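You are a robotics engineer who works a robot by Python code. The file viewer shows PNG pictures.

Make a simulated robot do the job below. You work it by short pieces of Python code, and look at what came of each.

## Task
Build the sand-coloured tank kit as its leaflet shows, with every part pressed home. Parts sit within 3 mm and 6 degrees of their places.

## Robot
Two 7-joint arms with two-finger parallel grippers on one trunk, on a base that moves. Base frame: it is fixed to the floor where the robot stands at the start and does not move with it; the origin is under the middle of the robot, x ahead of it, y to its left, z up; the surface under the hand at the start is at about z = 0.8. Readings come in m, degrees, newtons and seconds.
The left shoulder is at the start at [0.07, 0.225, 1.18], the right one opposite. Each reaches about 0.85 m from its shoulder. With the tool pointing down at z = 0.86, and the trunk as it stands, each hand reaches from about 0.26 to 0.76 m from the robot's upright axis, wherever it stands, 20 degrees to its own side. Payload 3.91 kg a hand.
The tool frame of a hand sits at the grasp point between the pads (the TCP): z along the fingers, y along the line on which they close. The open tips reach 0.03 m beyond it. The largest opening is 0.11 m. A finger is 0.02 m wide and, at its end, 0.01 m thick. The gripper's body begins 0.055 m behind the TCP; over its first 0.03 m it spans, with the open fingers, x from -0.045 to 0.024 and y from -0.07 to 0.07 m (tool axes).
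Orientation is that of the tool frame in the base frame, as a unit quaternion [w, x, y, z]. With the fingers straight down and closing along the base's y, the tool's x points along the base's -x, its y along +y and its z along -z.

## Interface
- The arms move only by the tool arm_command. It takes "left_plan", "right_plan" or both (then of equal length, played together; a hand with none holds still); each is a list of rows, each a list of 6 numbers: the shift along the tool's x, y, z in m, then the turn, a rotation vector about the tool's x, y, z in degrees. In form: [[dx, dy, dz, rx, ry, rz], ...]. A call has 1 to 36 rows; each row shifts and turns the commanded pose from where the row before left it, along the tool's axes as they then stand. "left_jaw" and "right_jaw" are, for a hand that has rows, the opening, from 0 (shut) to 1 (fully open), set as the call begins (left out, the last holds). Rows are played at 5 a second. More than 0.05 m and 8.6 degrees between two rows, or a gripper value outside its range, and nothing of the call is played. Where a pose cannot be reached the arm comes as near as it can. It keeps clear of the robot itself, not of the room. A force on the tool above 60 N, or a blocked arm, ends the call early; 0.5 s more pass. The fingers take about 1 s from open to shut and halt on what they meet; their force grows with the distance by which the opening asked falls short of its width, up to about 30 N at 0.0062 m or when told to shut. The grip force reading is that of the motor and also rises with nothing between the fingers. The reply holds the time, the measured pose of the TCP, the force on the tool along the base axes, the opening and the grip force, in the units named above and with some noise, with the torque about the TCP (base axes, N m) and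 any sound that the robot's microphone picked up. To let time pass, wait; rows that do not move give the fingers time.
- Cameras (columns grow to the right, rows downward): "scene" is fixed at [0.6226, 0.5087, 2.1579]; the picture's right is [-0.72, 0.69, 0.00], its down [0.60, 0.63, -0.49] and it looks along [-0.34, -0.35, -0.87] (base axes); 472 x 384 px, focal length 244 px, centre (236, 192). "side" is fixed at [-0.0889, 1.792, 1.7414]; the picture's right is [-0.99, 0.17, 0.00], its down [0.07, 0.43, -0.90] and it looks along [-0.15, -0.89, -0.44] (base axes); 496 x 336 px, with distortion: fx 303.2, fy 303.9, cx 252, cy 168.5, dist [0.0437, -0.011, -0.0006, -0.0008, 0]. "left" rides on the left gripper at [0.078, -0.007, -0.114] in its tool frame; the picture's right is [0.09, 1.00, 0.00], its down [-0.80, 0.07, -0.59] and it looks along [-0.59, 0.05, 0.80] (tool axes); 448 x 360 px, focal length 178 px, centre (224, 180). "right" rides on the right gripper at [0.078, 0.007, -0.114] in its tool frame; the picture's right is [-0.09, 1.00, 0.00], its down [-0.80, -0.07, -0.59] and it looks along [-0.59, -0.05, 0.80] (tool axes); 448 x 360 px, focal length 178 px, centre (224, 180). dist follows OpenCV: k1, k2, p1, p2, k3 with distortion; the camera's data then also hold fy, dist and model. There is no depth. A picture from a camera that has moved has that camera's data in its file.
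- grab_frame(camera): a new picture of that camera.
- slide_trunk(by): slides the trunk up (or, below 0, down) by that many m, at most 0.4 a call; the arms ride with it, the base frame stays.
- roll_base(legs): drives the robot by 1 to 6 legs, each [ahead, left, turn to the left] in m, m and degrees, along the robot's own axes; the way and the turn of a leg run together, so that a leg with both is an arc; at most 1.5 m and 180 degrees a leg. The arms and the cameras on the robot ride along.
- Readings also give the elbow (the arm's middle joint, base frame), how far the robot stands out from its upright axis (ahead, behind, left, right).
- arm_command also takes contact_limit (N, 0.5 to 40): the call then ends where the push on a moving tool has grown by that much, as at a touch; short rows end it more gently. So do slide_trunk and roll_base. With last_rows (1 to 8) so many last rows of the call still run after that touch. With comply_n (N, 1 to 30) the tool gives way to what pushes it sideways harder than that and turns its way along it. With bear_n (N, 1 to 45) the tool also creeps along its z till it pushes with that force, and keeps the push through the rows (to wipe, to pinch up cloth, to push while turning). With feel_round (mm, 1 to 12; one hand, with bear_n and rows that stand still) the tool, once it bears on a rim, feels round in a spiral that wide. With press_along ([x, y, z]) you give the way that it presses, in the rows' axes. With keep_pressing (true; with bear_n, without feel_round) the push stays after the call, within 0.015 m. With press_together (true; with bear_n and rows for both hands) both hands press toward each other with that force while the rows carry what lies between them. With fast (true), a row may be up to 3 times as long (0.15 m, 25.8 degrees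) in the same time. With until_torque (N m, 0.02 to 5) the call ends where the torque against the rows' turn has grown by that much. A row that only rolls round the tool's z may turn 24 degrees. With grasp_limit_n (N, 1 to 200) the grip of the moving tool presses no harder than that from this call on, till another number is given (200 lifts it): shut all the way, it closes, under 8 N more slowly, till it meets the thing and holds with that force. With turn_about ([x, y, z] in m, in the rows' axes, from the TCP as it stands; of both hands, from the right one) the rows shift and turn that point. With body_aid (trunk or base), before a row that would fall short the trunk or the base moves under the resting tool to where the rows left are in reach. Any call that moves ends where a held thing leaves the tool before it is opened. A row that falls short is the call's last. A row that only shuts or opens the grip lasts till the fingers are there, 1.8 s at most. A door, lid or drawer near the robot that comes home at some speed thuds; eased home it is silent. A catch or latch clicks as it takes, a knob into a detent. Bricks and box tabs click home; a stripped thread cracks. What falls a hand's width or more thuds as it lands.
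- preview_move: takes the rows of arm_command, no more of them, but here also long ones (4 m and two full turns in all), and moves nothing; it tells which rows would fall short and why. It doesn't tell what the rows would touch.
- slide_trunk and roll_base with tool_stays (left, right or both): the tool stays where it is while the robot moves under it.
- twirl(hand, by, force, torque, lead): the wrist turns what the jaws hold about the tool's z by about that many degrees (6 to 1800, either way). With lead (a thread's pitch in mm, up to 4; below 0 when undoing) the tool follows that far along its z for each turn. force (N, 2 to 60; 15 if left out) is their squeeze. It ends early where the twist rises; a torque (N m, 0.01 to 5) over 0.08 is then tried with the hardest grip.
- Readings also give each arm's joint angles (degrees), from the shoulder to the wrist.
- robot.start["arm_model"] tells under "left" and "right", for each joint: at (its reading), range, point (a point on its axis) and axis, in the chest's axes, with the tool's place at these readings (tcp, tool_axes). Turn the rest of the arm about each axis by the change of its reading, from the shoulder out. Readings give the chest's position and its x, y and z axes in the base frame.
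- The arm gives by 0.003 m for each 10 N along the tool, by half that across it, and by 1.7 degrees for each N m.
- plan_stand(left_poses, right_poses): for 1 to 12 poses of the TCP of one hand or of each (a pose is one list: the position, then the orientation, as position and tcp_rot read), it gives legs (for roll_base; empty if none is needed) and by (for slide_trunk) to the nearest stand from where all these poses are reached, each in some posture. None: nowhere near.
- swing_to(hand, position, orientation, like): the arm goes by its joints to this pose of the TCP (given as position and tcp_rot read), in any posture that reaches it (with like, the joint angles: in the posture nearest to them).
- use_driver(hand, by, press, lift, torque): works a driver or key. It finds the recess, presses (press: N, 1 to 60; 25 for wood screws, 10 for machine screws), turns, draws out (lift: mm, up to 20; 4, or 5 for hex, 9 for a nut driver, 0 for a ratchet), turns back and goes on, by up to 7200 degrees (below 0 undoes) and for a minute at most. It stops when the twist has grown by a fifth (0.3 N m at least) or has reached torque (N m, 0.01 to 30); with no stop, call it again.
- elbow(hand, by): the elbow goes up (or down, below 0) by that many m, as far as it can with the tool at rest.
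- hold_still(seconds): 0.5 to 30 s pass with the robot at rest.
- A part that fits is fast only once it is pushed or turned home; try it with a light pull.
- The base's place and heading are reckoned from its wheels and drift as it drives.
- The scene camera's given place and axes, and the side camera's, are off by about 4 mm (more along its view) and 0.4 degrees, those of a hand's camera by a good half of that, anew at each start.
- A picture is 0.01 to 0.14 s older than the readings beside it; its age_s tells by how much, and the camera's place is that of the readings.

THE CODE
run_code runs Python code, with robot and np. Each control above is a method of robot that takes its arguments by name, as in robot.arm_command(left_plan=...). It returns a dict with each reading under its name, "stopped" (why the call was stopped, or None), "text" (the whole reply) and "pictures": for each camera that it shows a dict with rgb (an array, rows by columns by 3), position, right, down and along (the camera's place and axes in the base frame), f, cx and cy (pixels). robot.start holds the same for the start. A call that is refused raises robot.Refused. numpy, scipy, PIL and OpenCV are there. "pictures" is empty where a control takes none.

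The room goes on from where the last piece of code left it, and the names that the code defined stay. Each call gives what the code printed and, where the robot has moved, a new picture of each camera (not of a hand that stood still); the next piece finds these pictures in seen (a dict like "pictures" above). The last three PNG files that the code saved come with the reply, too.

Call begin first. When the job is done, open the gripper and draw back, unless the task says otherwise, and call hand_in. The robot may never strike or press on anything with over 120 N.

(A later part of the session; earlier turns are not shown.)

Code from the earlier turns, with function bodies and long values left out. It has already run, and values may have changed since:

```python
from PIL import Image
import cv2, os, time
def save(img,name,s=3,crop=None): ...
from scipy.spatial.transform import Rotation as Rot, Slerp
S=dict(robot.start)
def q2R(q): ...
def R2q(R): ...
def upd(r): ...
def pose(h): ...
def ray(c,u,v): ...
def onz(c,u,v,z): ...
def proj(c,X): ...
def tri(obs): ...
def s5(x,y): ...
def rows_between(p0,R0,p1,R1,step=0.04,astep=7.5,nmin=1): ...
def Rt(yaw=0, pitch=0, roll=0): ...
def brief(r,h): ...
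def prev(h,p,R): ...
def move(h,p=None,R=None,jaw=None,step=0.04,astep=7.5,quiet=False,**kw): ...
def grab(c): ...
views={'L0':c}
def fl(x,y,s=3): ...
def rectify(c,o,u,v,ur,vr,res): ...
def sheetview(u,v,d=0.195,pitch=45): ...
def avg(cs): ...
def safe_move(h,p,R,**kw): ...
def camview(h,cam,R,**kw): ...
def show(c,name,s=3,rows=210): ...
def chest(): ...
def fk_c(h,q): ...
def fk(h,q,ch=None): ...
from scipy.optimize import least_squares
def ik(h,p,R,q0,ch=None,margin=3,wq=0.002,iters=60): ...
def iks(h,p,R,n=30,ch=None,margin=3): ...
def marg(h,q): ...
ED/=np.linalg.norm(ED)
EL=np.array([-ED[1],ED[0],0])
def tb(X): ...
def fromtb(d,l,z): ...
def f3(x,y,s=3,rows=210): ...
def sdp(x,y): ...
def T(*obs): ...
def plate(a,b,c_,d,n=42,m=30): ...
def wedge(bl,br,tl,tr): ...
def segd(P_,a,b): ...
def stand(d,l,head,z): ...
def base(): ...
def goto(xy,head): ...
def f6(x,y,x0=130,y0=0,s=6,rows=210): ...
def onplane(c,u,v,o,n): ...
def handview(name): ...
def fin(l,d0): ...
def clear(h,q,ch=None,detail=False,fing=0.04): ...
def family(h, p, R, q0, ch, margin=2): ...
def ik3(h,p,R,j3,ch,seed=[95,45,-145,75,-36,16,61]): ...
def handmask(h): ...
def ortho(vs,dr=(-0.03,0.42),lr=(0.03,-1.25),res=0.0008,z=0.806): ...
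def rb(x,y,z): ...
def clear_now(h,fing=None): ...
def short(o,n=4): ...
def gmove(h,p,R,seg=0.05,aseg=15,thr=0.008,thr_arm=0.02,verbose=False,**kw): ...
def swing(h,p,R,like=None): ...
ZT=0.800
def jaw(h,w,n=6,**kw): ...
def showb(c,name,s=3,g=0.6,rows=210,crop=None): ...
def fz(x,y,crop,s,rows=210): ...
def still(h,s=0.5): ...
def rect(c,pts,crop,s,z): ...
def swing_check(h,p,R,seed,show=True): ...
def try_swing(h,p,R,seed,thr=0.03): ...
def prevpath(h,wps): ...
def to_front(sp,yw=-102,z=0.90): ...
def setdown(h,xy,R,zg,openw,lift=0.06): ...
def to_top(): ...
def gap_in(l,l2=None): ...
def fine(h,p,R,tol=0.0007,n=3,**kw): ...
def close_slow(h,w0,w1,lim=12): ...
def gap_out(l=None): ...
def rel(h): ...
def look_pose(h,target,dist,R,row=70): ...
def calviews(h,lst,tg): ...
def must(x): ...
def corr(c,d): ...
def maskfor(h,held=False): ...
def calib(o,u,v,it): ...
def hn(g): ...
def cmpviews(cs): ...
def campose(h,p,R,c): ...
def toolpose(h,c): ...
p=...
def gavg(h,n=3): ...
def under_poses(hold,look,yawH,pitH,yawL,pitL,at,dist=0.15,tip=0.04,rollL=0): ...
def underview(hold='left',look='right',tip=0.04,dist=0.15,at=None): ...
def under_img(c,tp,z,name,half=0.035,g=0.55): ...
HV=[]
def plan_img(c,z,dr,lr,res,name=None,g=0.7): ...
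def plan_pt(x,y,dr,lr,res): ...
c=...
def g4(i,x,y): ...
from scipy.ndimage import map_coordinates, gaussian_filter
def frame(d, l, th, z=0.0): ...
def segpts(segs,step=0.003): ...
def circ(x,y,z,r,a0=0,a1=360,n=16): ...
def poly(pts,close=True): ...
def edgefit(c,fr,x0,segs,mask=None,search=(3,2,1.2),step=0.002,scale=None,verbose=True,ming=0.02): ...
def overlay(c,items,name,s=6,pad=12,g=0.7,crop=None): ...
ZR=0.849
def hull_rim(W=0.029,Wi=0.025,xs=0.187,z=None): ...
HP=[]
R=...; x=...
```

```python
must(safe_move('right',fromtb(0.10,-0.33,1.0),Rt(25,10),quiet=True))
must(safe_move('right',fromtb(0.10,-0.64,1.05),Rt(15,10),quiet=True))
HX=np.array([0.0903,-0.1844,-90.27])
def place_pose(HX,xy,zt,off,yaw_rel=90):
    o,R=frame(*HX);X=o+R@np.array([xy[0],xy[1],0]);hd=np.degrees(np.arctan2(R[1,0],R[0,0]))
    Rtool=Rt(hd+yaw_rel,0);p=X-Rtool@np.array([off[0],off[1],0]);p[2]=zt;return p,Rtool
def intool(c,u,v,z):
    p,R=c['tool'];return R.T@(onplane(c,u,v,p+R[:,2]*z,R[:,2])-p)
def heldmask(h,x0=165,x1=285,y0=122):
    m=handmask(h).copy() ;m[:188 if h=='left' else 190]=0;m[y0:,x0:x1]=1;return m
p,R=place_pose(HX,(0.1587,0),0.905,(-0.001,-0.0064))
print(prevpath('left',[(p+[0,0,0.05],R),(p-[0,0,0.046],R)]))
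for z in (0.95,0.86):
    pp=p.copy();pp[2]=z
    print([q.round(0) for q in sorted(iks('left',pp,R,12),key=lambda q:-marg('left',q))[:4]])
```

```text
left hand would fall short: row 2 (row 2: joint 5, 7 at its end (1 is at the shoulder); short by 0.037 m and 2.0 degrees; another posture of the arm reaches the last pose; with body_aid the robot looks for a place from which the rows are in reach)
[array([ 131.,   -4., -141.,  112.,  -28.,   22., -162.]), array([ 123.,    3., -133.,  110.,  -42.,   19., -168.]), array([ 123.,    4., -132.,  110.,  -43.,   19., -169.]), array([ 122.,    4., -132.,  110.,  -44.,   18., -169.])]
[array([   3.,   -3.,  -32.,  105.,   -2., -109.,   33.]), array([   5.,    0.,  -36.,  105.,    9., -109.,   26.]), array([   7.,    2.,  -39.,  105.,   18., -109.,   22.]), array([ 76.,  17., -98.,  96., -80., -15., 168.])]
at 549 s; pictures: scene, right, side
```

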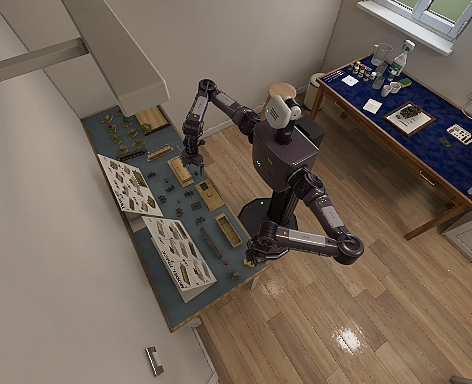

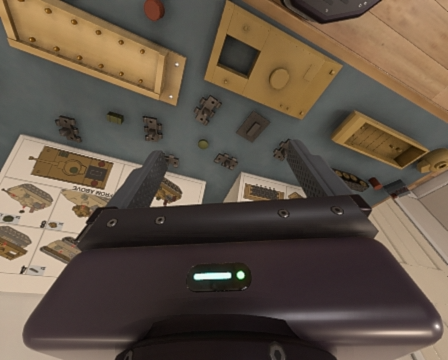

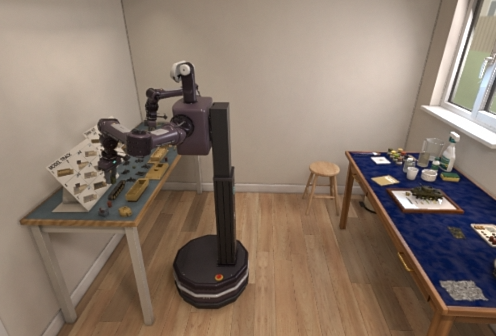

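```python
SEED={'left':[110,35,-120,110,-60,10,140],'right':[110,35,-120,110,-60,10,140]}
def standeval(h,poses,st):
    ch=stand(*st);out=[]
    for p,R in poses:
        best=None
        for j7 in (140,60,-30):
            s=list(SEED[h]);s[6]=j7
            q,e=ik(h,np.array(p),R,s,ch,8)
            if e<5e-4: best=q;break
        out.append(best.round(0) if best is not None else None)
    return out
pe,_=place_pose(HX,(0.04,0),0.86,(0,0))
for st in [(-0.31,-0.52,-12,1.248),(-0.35,-0.52,-12,1.248),(-0.33,-0.50,-2,1.248),(-0.35,-0.52,-12,1.18)]:
    print(st,standeval('left',[(p+[0,0,0.05],R),(p-[0,0,0.046],R),(pe,R),(pe,Rt(-102,0))],st))
```

```text
(-0.31, -0.52, -12, 1.248) [array([ 112.,   44., -122.,  119.,  -68.,    6.,  161.]), array([  99.,   40., -128.,  111.,  -58.,   -4.,  158.]), array([ 105.,   58., -135.,  110.,  -57.,   -3.,  139.]), array([ 108.,   56., -139.,  111.,  -55.,   -2.,   50.])]
(-0.35, -0.52, -12, 1.248) [array([ 111.,   40., -122.,  110.,  -68.,    9.,  157.]), array([  99.,   36., -127.,  103.,  -58.,    0.,  154.]), array([ 103.,   52., -133.,  102.,  -57.,    2.,  137.]), array([ 107.,   50., -139.,  103.,  -53.,    4.,   49.])]
(-0.33, -0.5, -2, 1.248) [array([ 108.,   24., -118.,  105.,  -67.,   11.,  158.]), array([  97.,   21., -123.,   97.,  -59.,    2.,  155.]), array([ 100.,   36., -129.,   99.,  -57.,    4.,  140.]), array([ 106.,   31., -139.,  100.,  -48.,    8.,   55.])]
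(-0.35, -0.52, -12, 1.18) [array([ 119.,   42., -119.,  112.,  -74.,   16.,  157.]), array([ 107.,   40., -124.,  109.,  -65.,    6.,  156.]), array([ 113.,   55., -131.,  107.,  -66.,    6.,  138.]), array([ 118.,   52., -139.,  108.,  -61.,    8.,   51.])]
at 549 s; pictures: none, as the robot has not moved
```

```python
goto(fromtb(-0.33,-0.52,0),-12)
must(safe_move('left',p+[0,0,0.07],R,quiet=True))
upd(robot.hold_still(seconds=0.5));c=gavg('left')
x=edgefit(c,frame,HX,hull_rim(),heldmask('left'),search=(6,4,2,1.2))
overlay(c,[(frame(*x),hull_rim()+circ(0.1587,-0.0098,0.828,0.003)+circ(0.1587,0.0098,0.828,0.002),(255,0,0))],'b.png',None)
showb(c,'a.png',10,crop=(170,0,290,110),g=0.7)
```

```text
base [ -0.1481  -0.0227 -12.4   ] [-0.3333 -0.5194  0.8   ] None
left t 551.0 p [0.3148, 0.1856, 1.0405] F [0.5, -0.9, 1.0] M [-0.01, -0.01, -0.01] w 0.0322 gf 8.2 j [125.8, 75.9, -118.4, 125.8, -81.9, 4.9, 125.3] | stopped: None
right t 551.0 p [0.1872, -0.3924, 1.048] F [-0.2, -0.5, 0.3] M [0.03, -0.02, 0.0] w 0.1102 gf 0.1 j [125.9, 74.0, -116.9, 126.7, -81.2, 7.9, 115.4] | stopped: None
fit [  0.0906  -0.1863 -90.436 ] n 282 / 465 rms px 0.3
at 553 s; pictures: scene, right, left, side, b.png, a.png
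```

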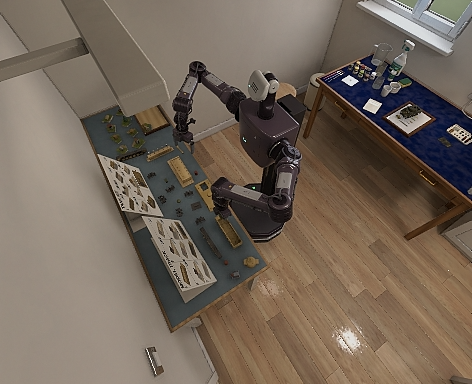

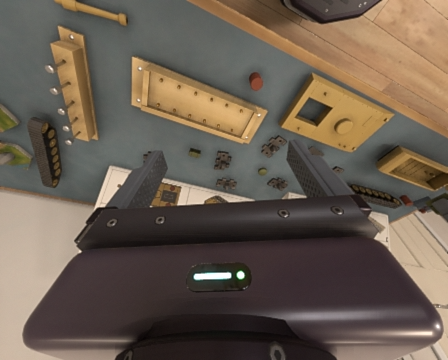

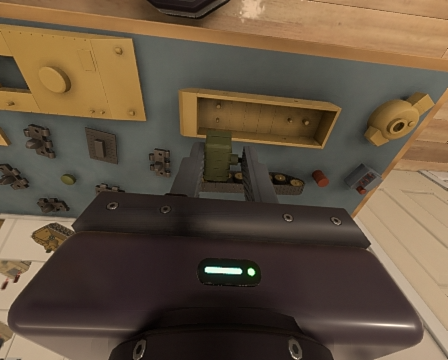

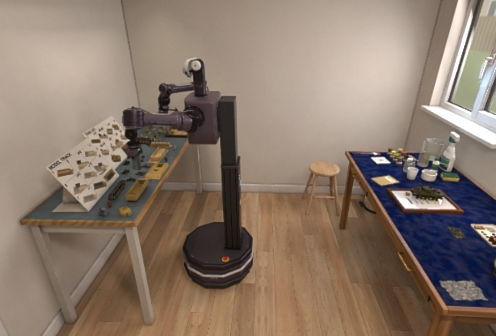

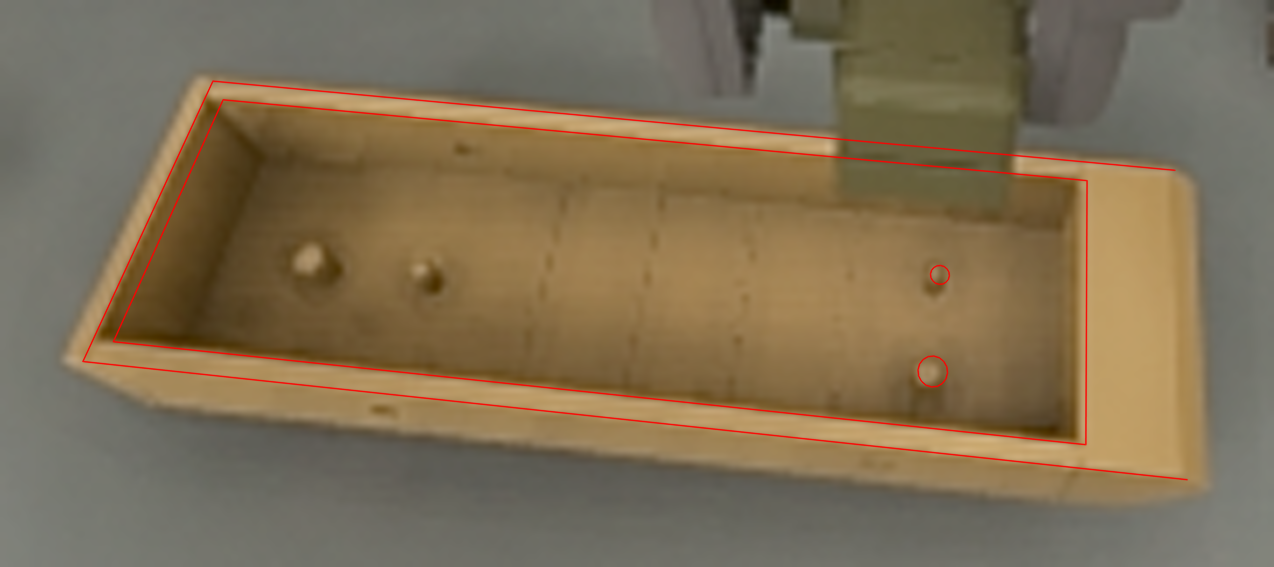

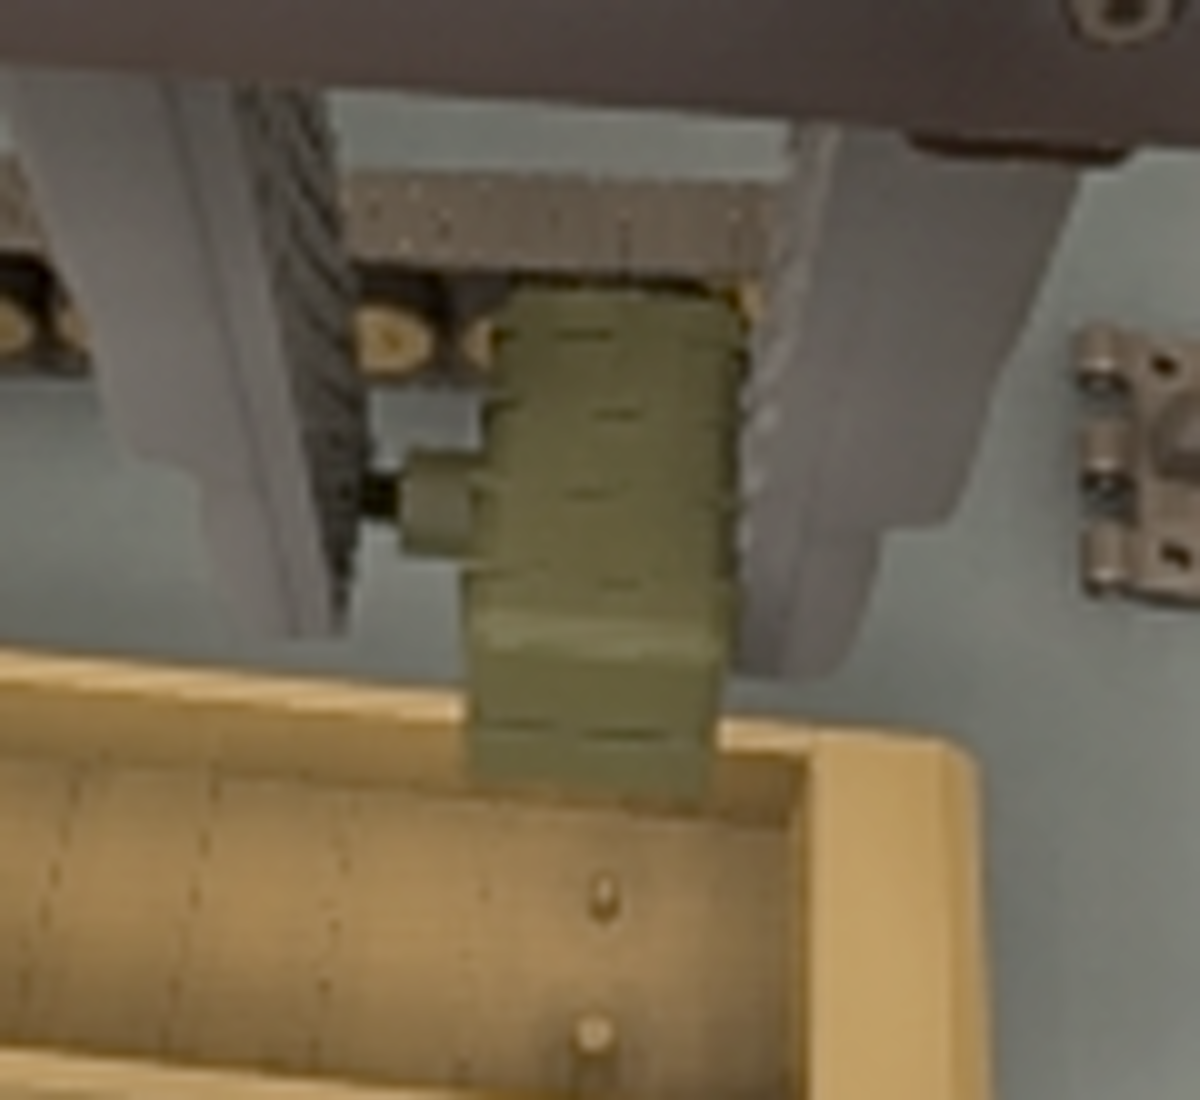

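```python
must(safe_move('left',fromtb(0.158,-0.29,0.90),Rt(-12,0),quiet=True))
c=gavg('left');showb(c,'b.png',4,g=0.8)
move('left',fromtb(0.158,-0.29,0.852),Rt(-12,0),step=0.01,quiet=True,contact_limit=3)
r=move('left',fromtb(0.158,-0.29,0.836),Rt(-12,0),step=0.001,contact_limit=4)
jaw('left',0.042,5)
fine('left',fromtb(0.158,-0.29,0.8415),Rt(-12,0))
c=gavg('left');showb(c,'a.png',10,crop=(170,0,290,110),g=0.7)
```

```text
left t 560.1 p [0.3799, 0.0988, 0.8418] F [0.4, 0.2, -0.5] M [0.0, -0.01, 0.02] w 0.0322 gf 8.5 j [92.9, 40.8, -122.1, 91.5, -59.3, 1.4, 140.7] | stopped: stopped in row 14 (left hand): the force on the tool changed by as much as was asked; the commanded pose now lies on the row's line, as far along as the tool got
   >> left joints allow a turn about the tool's z of: [320.0, -40.0]
   >> stopped in row 14 (left hand): the force on the tool changed by as much as was asked; the commanded pose now lies on the row's line, as far along as the tool got
   err mm [-0.3159 -0.6761  5.8   ] deg [-0.24 -0.09 -0.17]
left t 562.3 p [0.3795, 0.0998, 0.8395] F [0.1, 0.1, -0.5] M [0.0, 0.0, 0.01] w 0.0424 gf 0.0 j [92.9, 40.9, -122.1, 91.6, -59.4, 1.3, 140.8] | stopped: None
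   >> left joints allow a turn about the tool's z of: [320.0, -40.0]
  at [ 0.1591 -0.2899  0.8412] err [ 1.1 -0.2 -0.3] [-0.1  0.1 -0.1]
at 564 s; pictures: scene, left, side, b.png, a.png
```

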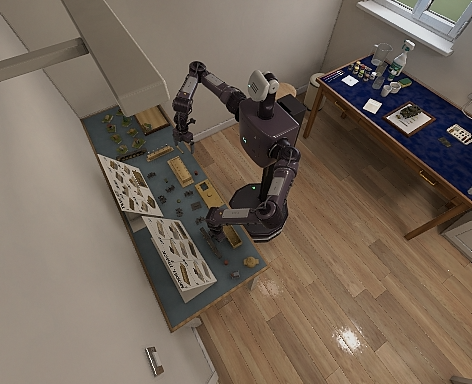

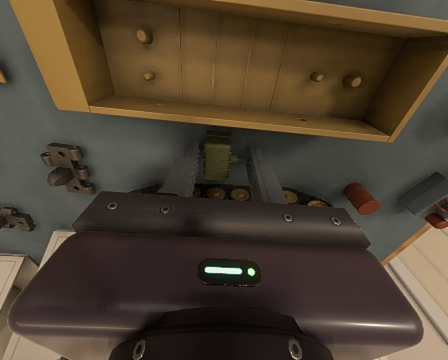

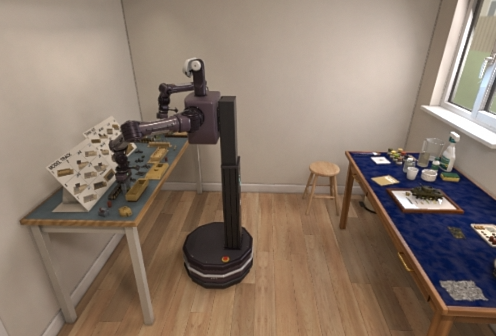

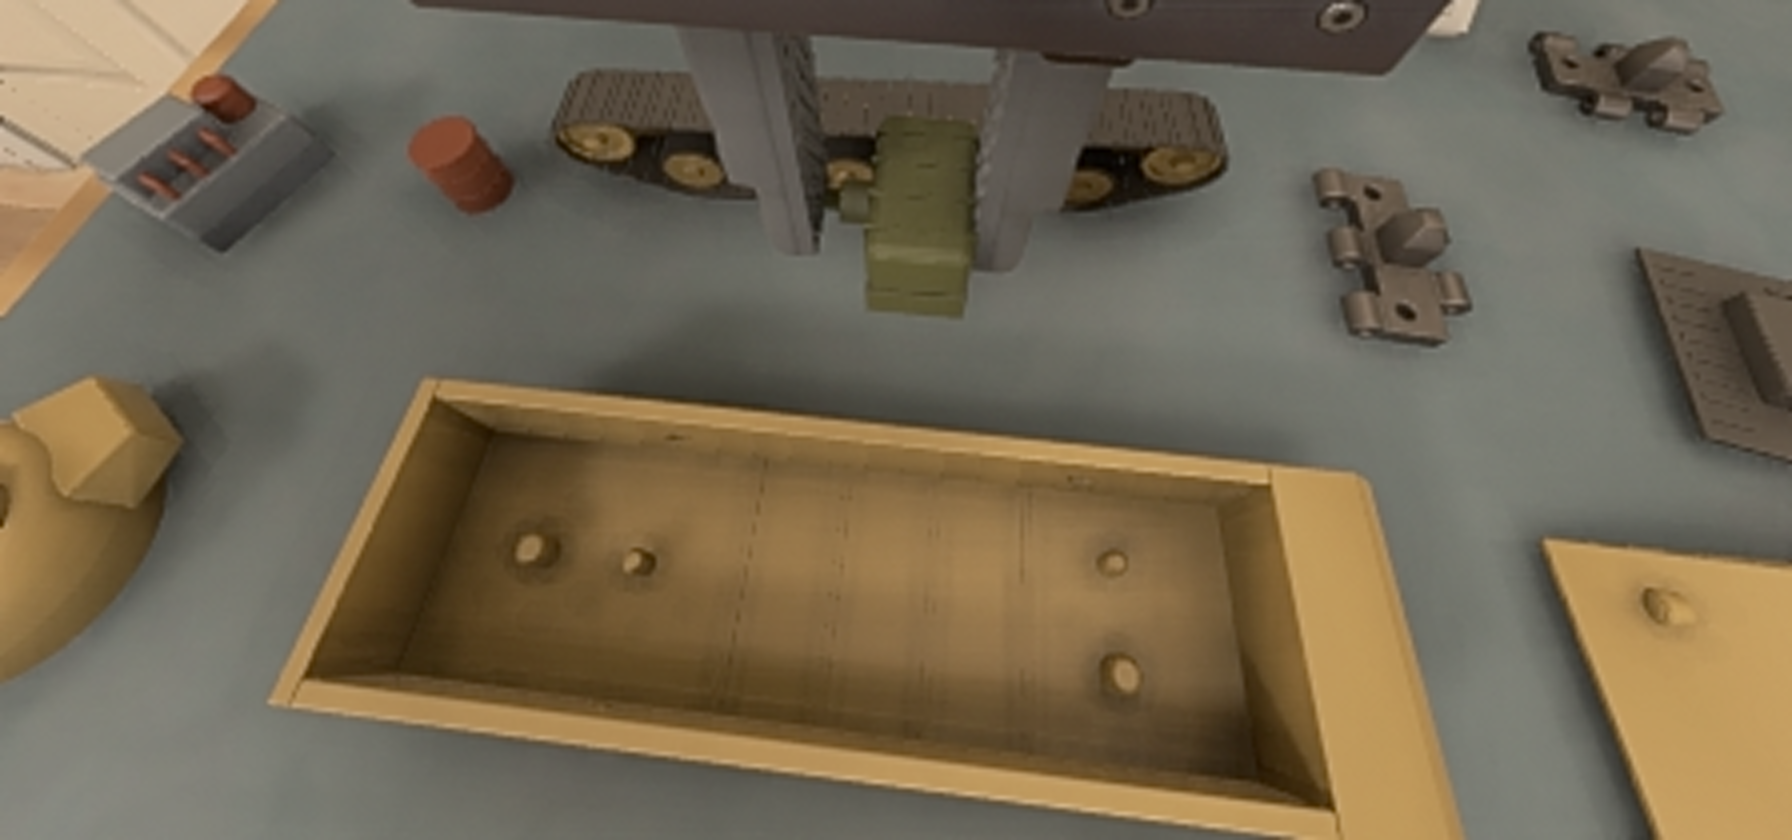

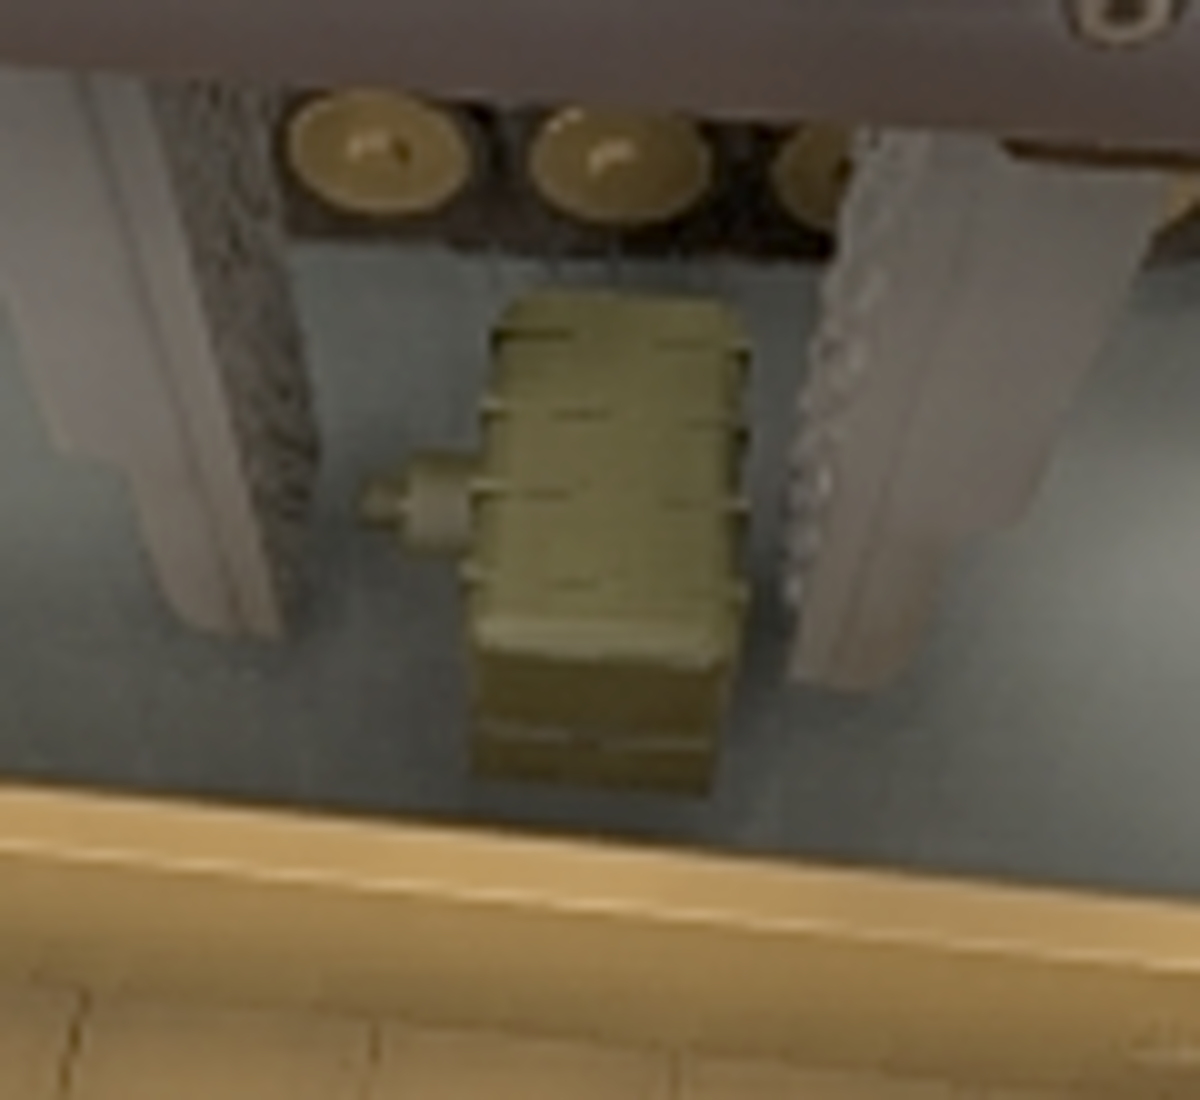

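```python
jaw('left',0,8,grasp_limit_n=25)
upd(robot.hold_still(seconds=0.5))
zg_gear=S['left_position'][2]
c=gavg('left');showb(c,'a.png',10,crop=(170,0,290,110),g=0.7)
must(safe_move('left',fromtb(0.158,-0.29,0.915),Rt(-12,0),quiet=True))
upd(robot.hold_still(seconds=0.5));c=gavg('left');views['gear1']=c
x=edgefit(c,frame,[0.0906,-0.1835,-90.4],hull_rim(),heldmask('left'),search=(2,1.5,1.2))
overlay(c,[(frame(*x),hull_rim()+circ(0.1587,-0.0098,0.828,0.003)+circ(0.1587,0.0098,0.828,0.002),(255,0,0))],'b.png',None)
showb(c,'c.png',10,crop=(170,0,290,110),g=0.7)
```

```text
left t 566.1 p [0.3792, 0.0997, 0.8409] F [0.6, 1.1, 2.8] M [-0.02, -0.05, 0.03] w 0.0319 gf 23.9 j [92.8, 40.7, -121.9, 91.4, -59.8, 1.4, 140.8] | stopped: None
   >> left joints allow a turn about the tool's z of: [320.0, -40.0]
fit [  0.0891  -0.184  -90.3248] n 424 / 465 rms px 0.21
at 568 s; pictures: scene, left, side, a.png, b.png, c.png
```

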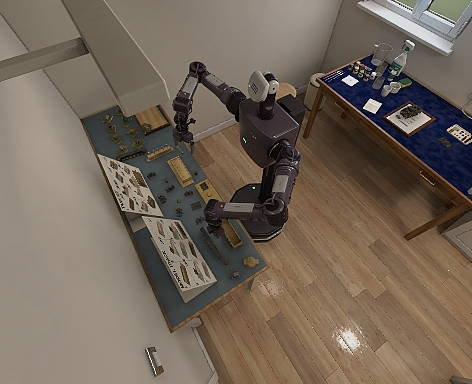

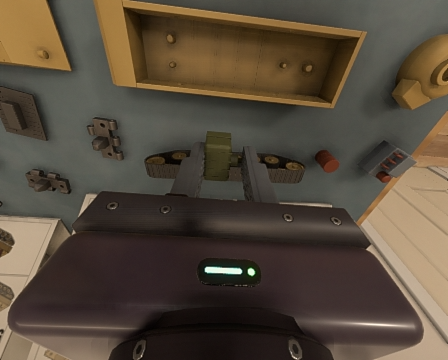

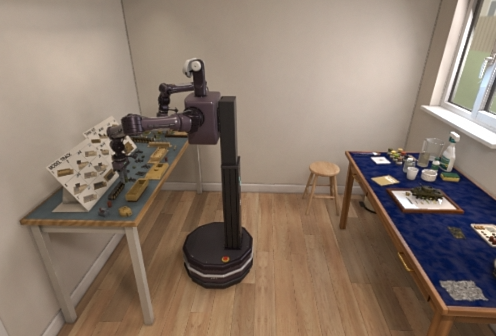

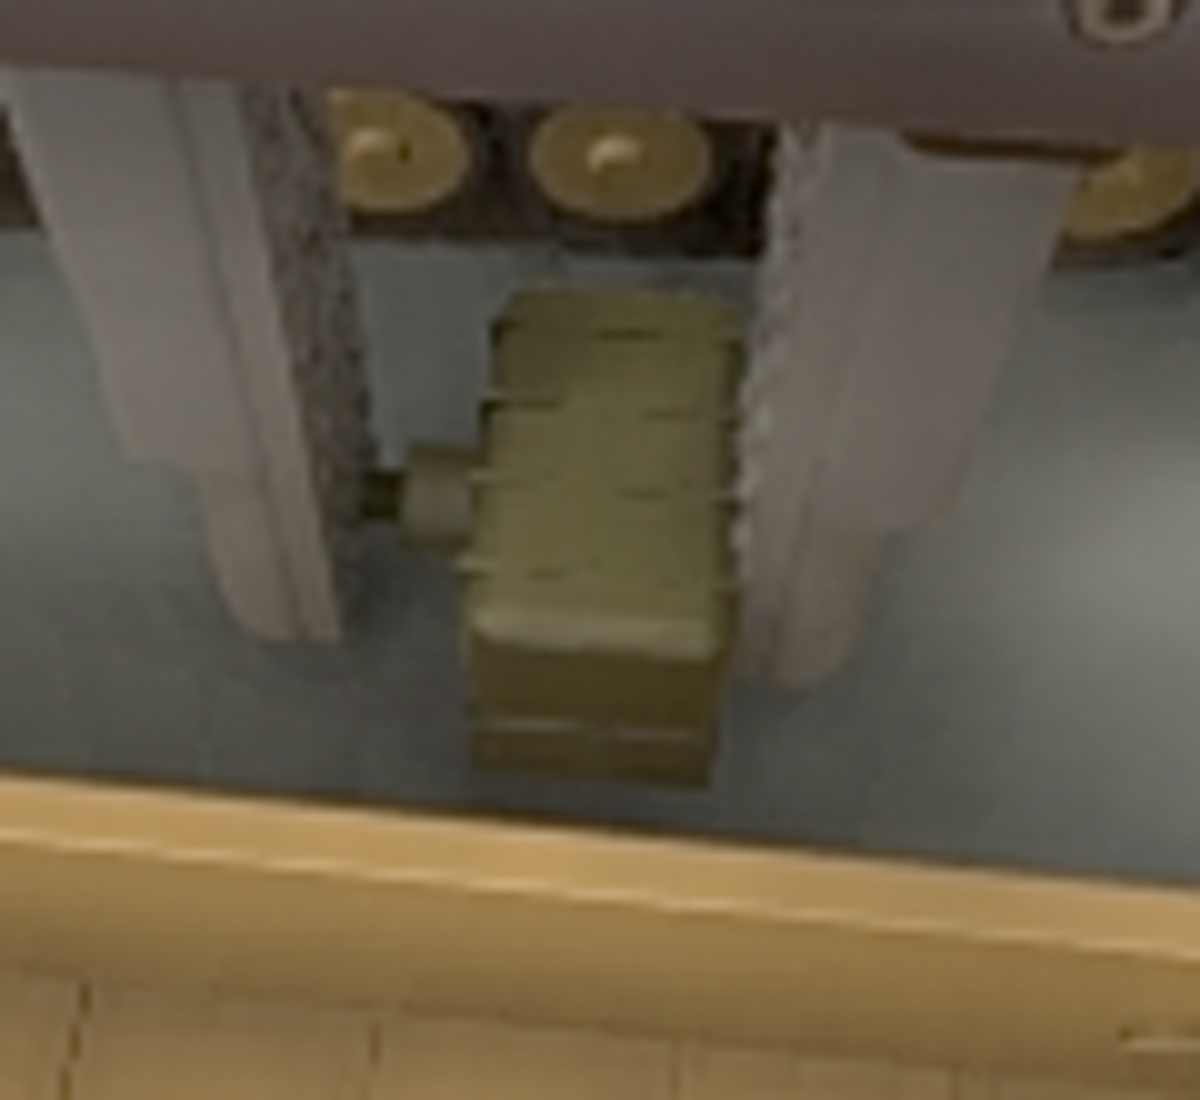

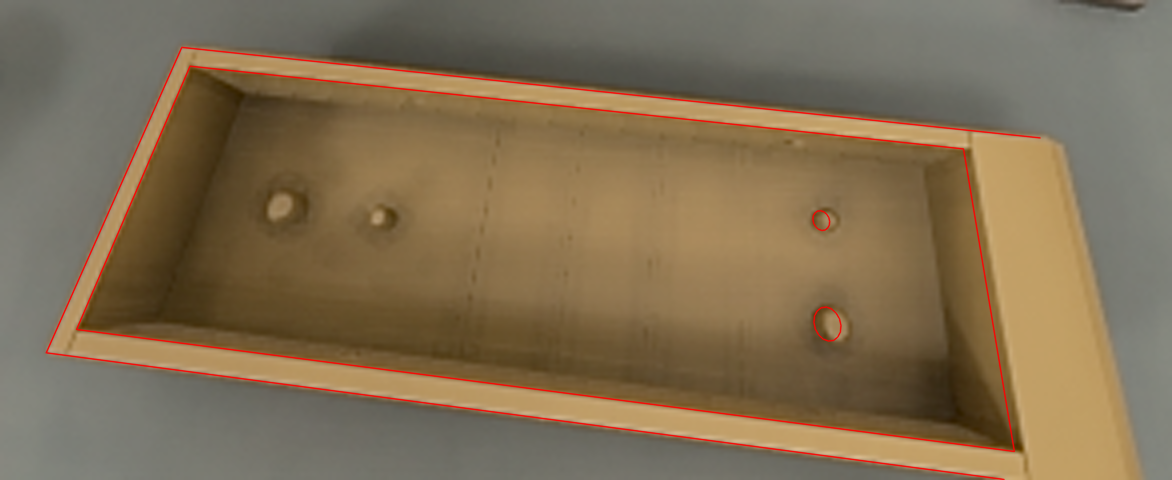

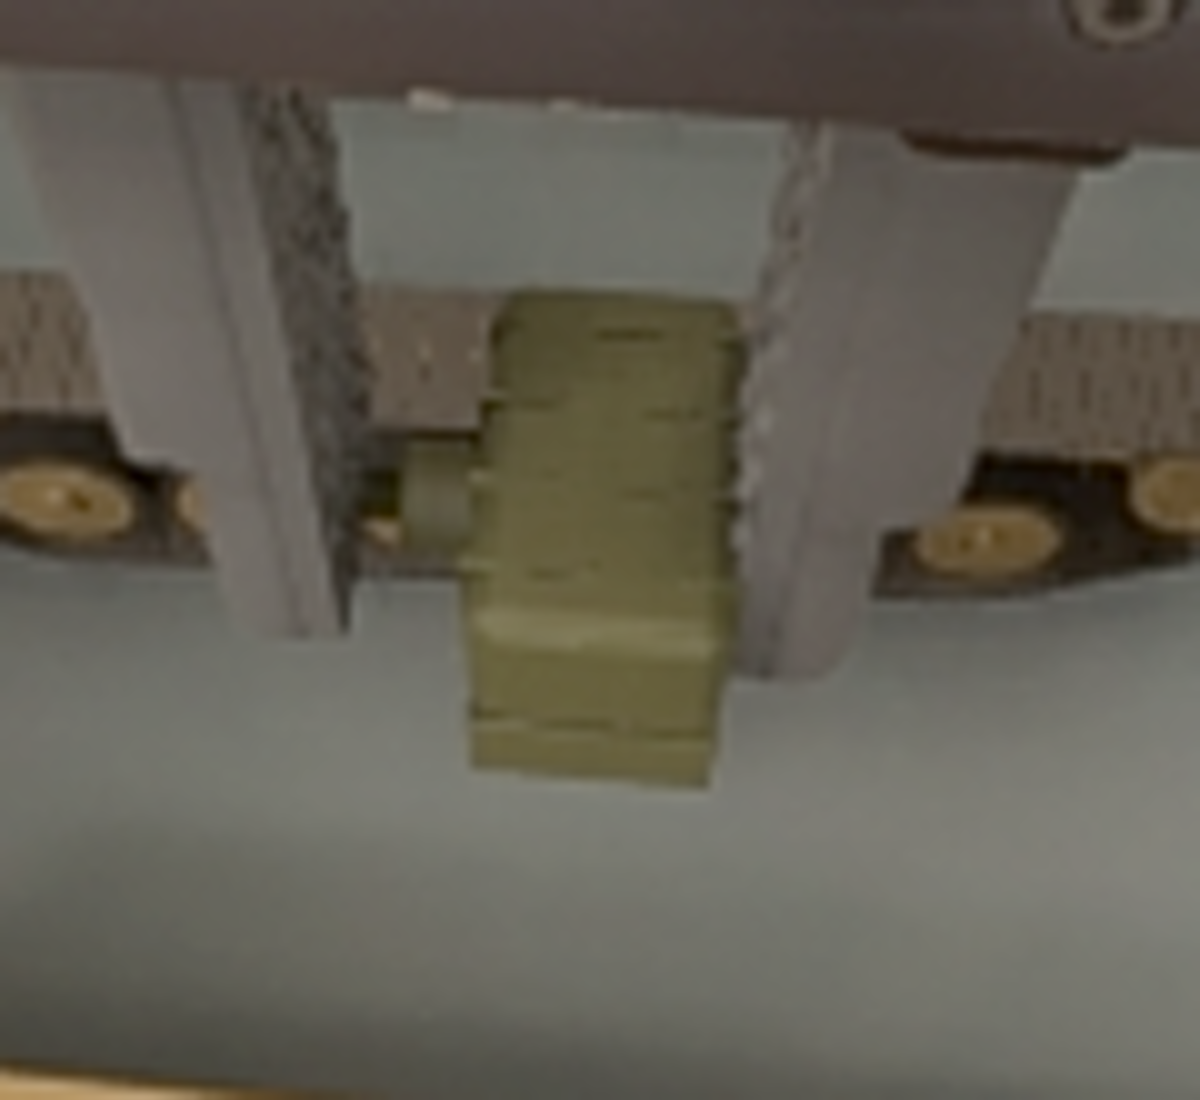

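```python
zb=zg_gear-ZT
A=intool(c,*fz(470,767,(170,0),10),zb);B=intool(c,*fz(708,789,(170,0),10),zb);print(A,B,np.linalg.norm(A-B),np.degrees(np.arctan2(A[0]-B[0],A[1]-B[1])))
off=((A+B)/2)[:2]-[0.0176,0];print('off',off)
x=edgefit(c,frame,[*x,0.0],hull_rim(),heldmask('left'),search=(1.5,1.2));HX=x[:3]
def servo(h,target_fn,tol=0.0005,n=6,atol=0.5,**kw):
    # target_fn(c) gives the wanted tool pose from a fresh picture
    for i in range(n):
        upd(robot.hold_still(seconds=0.5));c=gavg(h);p,R=target_fn(c);p0,R0=c['tool']
        e=R0.T@(p-p0);rv=np.degrees(Rot.from_matrix(R0.T@R).as_rotvec())
        print('   servo err mm',(e*1000).round(1),'deg',rv.round(2))
        if np.linalg.norm(e[:2])<tol and abs(e[2])<0.002 and np.abs(rv).max()<atol: return c,True
        if i==n-1: break
        g=1.0 if np.linalg.norm(e)>0.002 else 0.7
        rows=rows_between(p0,R0,p0+g*(p-p0),R0@Rot.from_rotvec(np.radians(rv)*g).as_matrix(),0.01,4)
        r=upd(robot.arm_command(**{h+'_plan':rows},**kw))
        if r['stopped']: brief(r,h);return c,False
    return c,False
def hull_target(h,xy,zt,off,yaw_rel=90,mask=None,segs=None):
    def fn(c):
        global HX,HZ
        x=edgefit(c,frame,[*HX,0.0],segs or hull_rim(),heldmask(h) if mask is None else mask,search=(2,1.5,1.2));HX=x[:3];HZ=x[3]
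        return place_pose(HX,xy,zt,off,yaw_rel)
    return fn
p,R=place_pose(HX,(0.1587,0),0.895,off)
must(safe_move('left',p+[0,0,0.015],R,quiet=True));must(safe_move('left',p,R,quiet=True))
c,ok=servo('left',hull_target('left',(0.1587,0),0.895,off),tol=0.0007)
overlay(c,[(frame(*HX,HZ),hull_rim()+circ(0.1587,-0.0098,0.828,0.003)+circ(0.1587,0.0098,0.828,0.002),(255,0,0))],'b.png',None)
```

```text
[0.0172 0.006  0.0409] [ 0.0172 -0.0157  0.0409] 0.021707706122194716 0.0007077385759767582
off [-0.0004 -0.0049]
fit [  0.0892  -0.1845 -90.3396   0.0008] n 422 / 465 rms px 0.15
fit [  0.0899  -0.1834 -90.3713   0.0001] n 283 / 465 rms px 0.16
   servo err mm [ 0.3  1.2 -1.5] deg [-0.25  0.34 -0.23]
fit [  0.0904  -0.1847 -90.4991   0.0013] n 286 / 465 rms px 0.16
   servo err mm [0.5 1.3 0.1] deg [ 0.11  0.01 -0.19]
fit [  0.0901  -0.1846 -90.4448   0.0014] n 281 / 465 rms px 0.16
   servo err mm [ 0.4 -0.2  0.6] deg [ 0.08  0.02 -0.2 ]
at 572 s; pictures: scene, left, side, b.png
```

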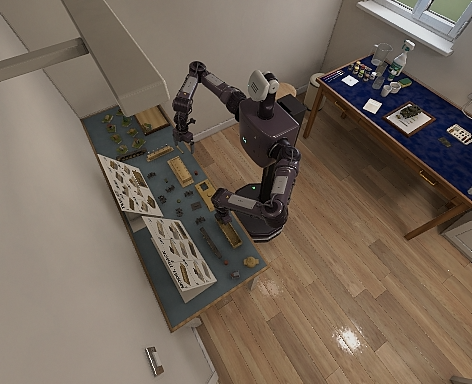

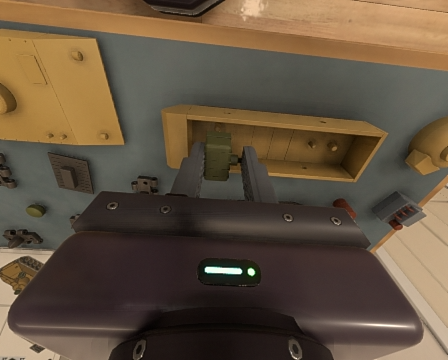

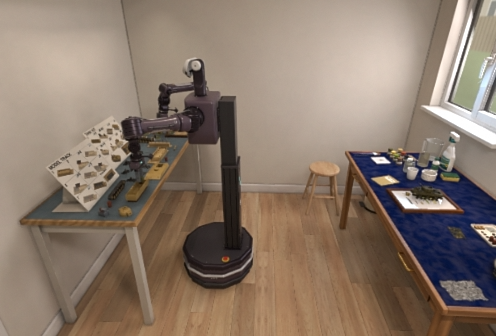

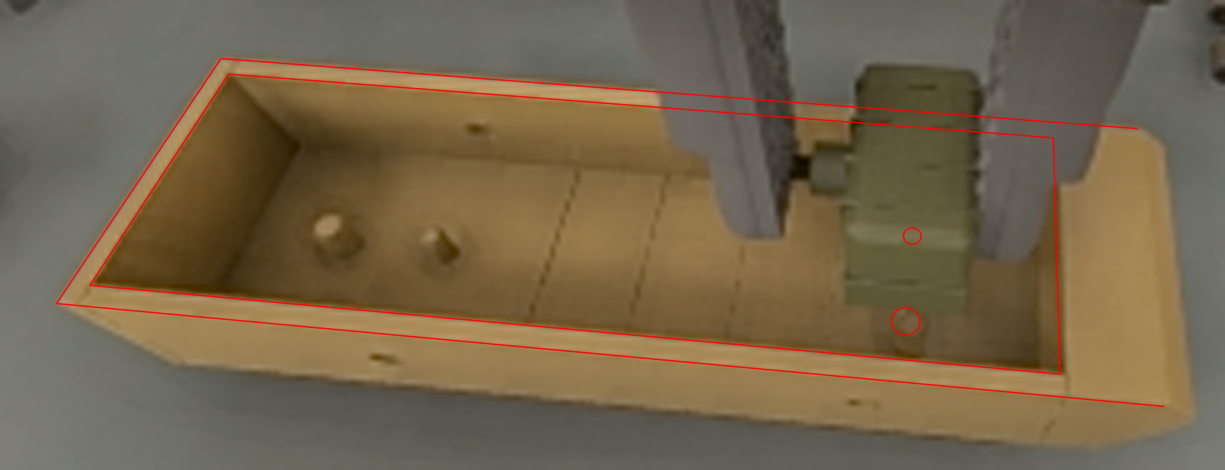

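```python
def down(h,dz,step=0.001,lim=4,**kw):
    n=int(np.ceil(abs(dz)/step));R=pose(h)[1];v=R.T@np.array([0,0,-dz/n])
    rows=[[float(v[0]),float(v[1]),float(v[2]),0,0,0]]*n
    while rows:
        r=upd(robot.arm_command(**{h+'_plan':rows[:36]},contact_limit=lim,**kw));rows=rows[36:]
        if r['stopped']:break
    print('down ->',tb(pose(h)[0]),'F',r[h+'_force'],'M',r[h+'_moment'],'w',r[h+'_grip_width'],'STOP' if r['stopped'] else 'free',[l for l in r['text'].split('\n') if 'sound' in l or 'click' in l])
    return r
r=down('left',0.021,0.004)
c,ok=servo('left',hull_target('left',(0.1587,0),0.874,off),tol=0.0006,contact_limit=4)
r=down('left',0.016,0.001,4)
c=gavg('left');showb(c,'a.png',8,crop=(130,0,320,120),g=0.7)
```

```text
down -> [ 0.087  -0.336   0.8729] F [0.3, 0.5, -0.5] M [-0.02, 0.01, 0.01] w 0.0319 free []
fit [  0.0867  -0.1876 -90.3834   0.0034] n 167 / 465 rms px 0.24
   servo err mm [ 3.7 -4.2  1.7] deg [0.1  0.07 0.08]
fit [  0.0869  -0.1863 -90.8832  -0.0006] n 129 / 465 rms px 0.31
   servo err mm [-0.1  1.3 -3. ] deg [0.03 0.14 0.48]
fit [  0.085   -0.1879 -90.3501   0.0017] n 144 / 465 rms px 0.23
   servo err mm [ 1.  -1.4  1.7] deg [-0.38 -0.18 -0.37]
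fit [  0.0856  -0.1884 -90.4215   0.0011] n 120 / 465 rms px 0.25
   servo err mm [-1.   1.3 -0.4] deg [ 0.05 -0.08 -0.29]
fit [  0.0861  -0.1893 -90.3656   0.0021] n 126 / 465 rms px 0.29
   servo err mm [ 0.2 -0.7  0.8] deg [ 0.04 -0.05  0.08]
fit [  0.0856  -0.1884 -90.4907   0.0011] n 133 / 465 rms px 0.25
   servo err mm [ 0.4 -0.  -0.6] deg [ 0.17 -0.06  0.28]
down -> [ 0.0834 -0.3406  0.8702] F [-0.2, -1.1, -0.3] M [0.0, 0.03, 0.01] w 0.0319 STOP []
at 581 s; pictures: scene, left, side, a.png
```

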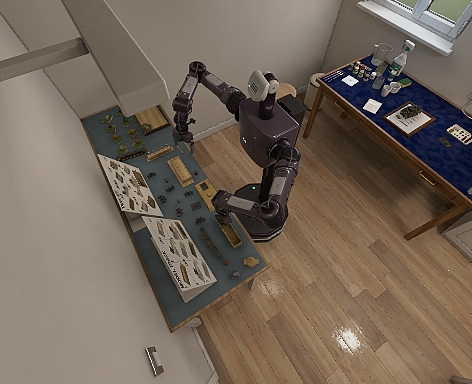

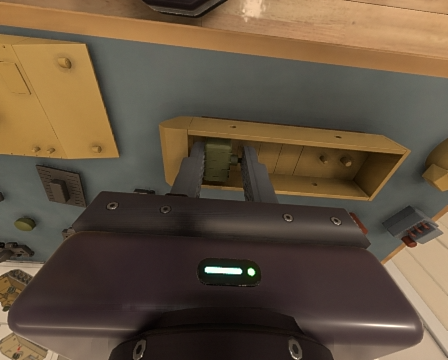

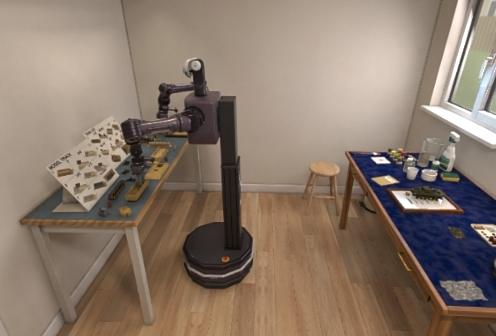

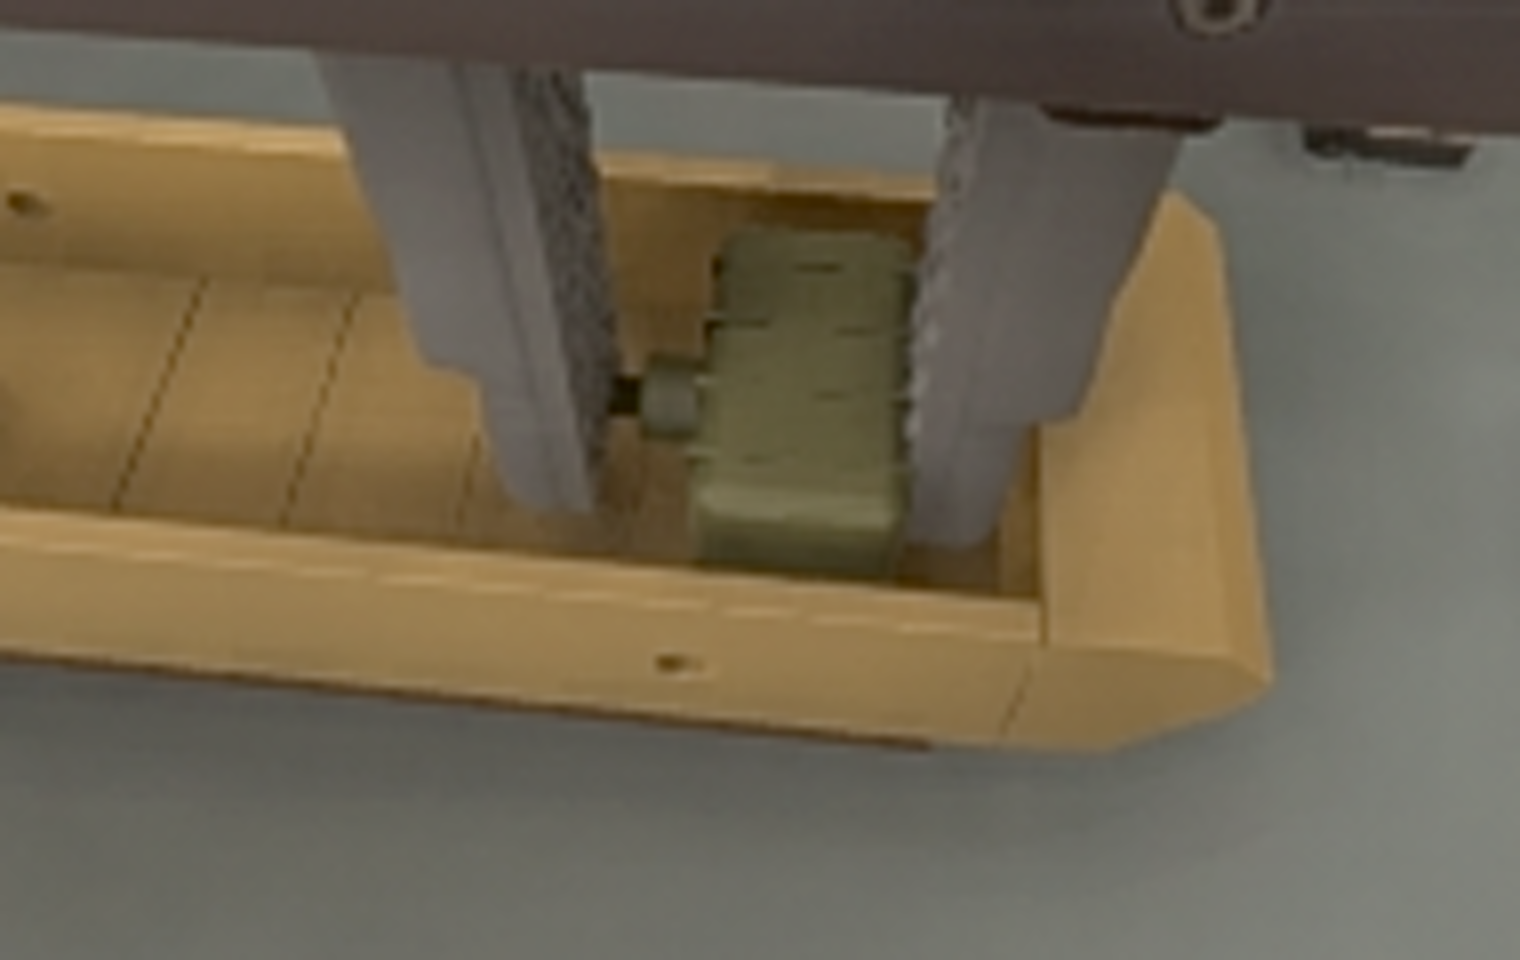

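```python
upd(robot.arm_command(left_plan=[[0,0,-0.002,0,0,0]]*2))
def boxpts(lo,hi): return np.array([[x,y,z] for x in (lo[0],hi[0]) for y in (lo[1],hi[1]) for z in (lo[2],hi[2])])
def toolmask(h,c,held=(),w=None,grow=3):
    w=S[h+'_grip_width'] if w is None else w
    p,R=c['tool'];m=np.zeros((360,448),np.uint8)
    bs=[((-.024,-.058,-.10),(.024,.058,-.053))]
    for sg in (1,-1):
        for t,z1 in ((0.011,0.031),(0.015,0.007)):
            ys=sorted([sg*w/2,sg*(w/2+t)]);bs.append(((-.012,ys[0],-.055),(.012,ys[1],z1)))
    for lo,hi in list(bs)+list(held):
        uv=proj(c,boxpts(lo,hi)@R.T+p);cv2.fillConvexPoly(m,cv2.convexHull(uv.astype(np.float32)).round().astype(np.int32),1)
    m[215:]=1
    return cv2.dilate(m,np.ones((2*grow+1,2*grow+1),np.uint8))
def edgefit2(c,fr,x0,segs,mask=None,search=(2.5,1.5,1.2),step=0.002,chan=(1,0,0),prior=None,verbose=True,ming=0.04):
    # directed segments: the brighter side (in chan) lies to the left, seen from the +z side of the model
    img=c['rgb'].astype(np.float32)@np.array(chan,np.float32);lum=c['rgb'].astype(np.float32).mean(-1)+15
    Pm,Tm=segpts(segs,step);Nm=np.cross([0,0,1.],Tm);x=np.array(x0,float);x0=x.copy()
    for sr in search:
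        o,R=fr(*x);X=Pm@R.T+o;uv=proj(c,X);t=proj(c,X+Tm@R.T*1e-4)-uv;t/=np.linalg.norm(t,axis=1)[:,None];nr=np.c_[-t[:,1],t[:,0]]
        nr*=np.sign(((proj(c,X+Nm@R.T*1e-4)-uv)*nr).sum(1))[:,None]
        s=np.arange(-sr-0.6,sr+0.61,0.1);Q=uv[:,None]+s[None,:,None]*nr[:,None];pr=0
        for k in (-0.7,0,0.7):
            Qk=Q+k*t[:,None];pr=pr+map_coordinates(img,[Qk[...,1]-0.5,Qk[...,0]-0.5],order=3,mode='nearest')/3
        g=(pr[:,12:]-pr[:,:-12])/map_coordinates(lum,[uv[:,1]-.5,uv[:,0]-.5],order=1,mode='nearest')[:,None]
        k=g.argmax(1);off=s[6:-6][k];gm=g.max(1)
        ok=(k>0)&(k<g.shape[1]-1)&(gm>ming)&(uv[:,0]>4)&(uv[:,0]<444)&(uv[:,1]>3)&(uv[:,1]<356)
        if mask is not None: ok&=mask[np.clip(uv[:,1].astype(int),0,359),np.clip(uv[:,0].astype(int),0,447)]==0
        tg=uv+off[:,None]*nr;w=np.sqrt(np.clip(gm,0,0.3)/0.3)
        def f(x):
            o,R=fr(*x);r=(((proj(c,Pm@R.T+o)-tg)*nr).sum(1)*w)[ok]
            return r if prior is None else np.r_[r,(x-x0)/np.array(prior)*0.15]
        sol=least_squares(f,x,loss='cauchy',f_scale=0.3,x_scale='jac');x=sol.x
    if verbose: print('fit',np.round(x,4),'n',int(ok.sum()),'/',len(ok),'rms px',np.sqrt((f(x)**2).mean()).round(2))
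    return x
def hull_rim(W=0.029,Wi=0.025,xs=0.187,z=None):
    z=ZR if z is None else z
    return poly([(0.205,W,z),(0,W,z),(0,-W,z),(0.205,-W,z)],False)+poly([(0.004,-Wi,z),(0.004,Wi,z),(xs,Wi,z),(xs,-Wi,z)])
GEARBOX=[((-0.019,-0.017,0.011),(0.019,0.017,0.042))]
upd(robot.hold_still(seconds=0.5));c=gavg('left')
x=edgefit2(c,frame,[0.0900,-0.1846,-90.4,0.001],hull_rim(),toolmask('left',c,GEARBOX))
overlay(c,[(frame(*x),hull_rim(),(255,0,0))],'b.png',None)
```

```text
fit [  0.0899  -0.184  -90.4874   0.0029] n 300 / 465 rms px 0.16
at 583 s; pictures: scene, left, side, b.png
```

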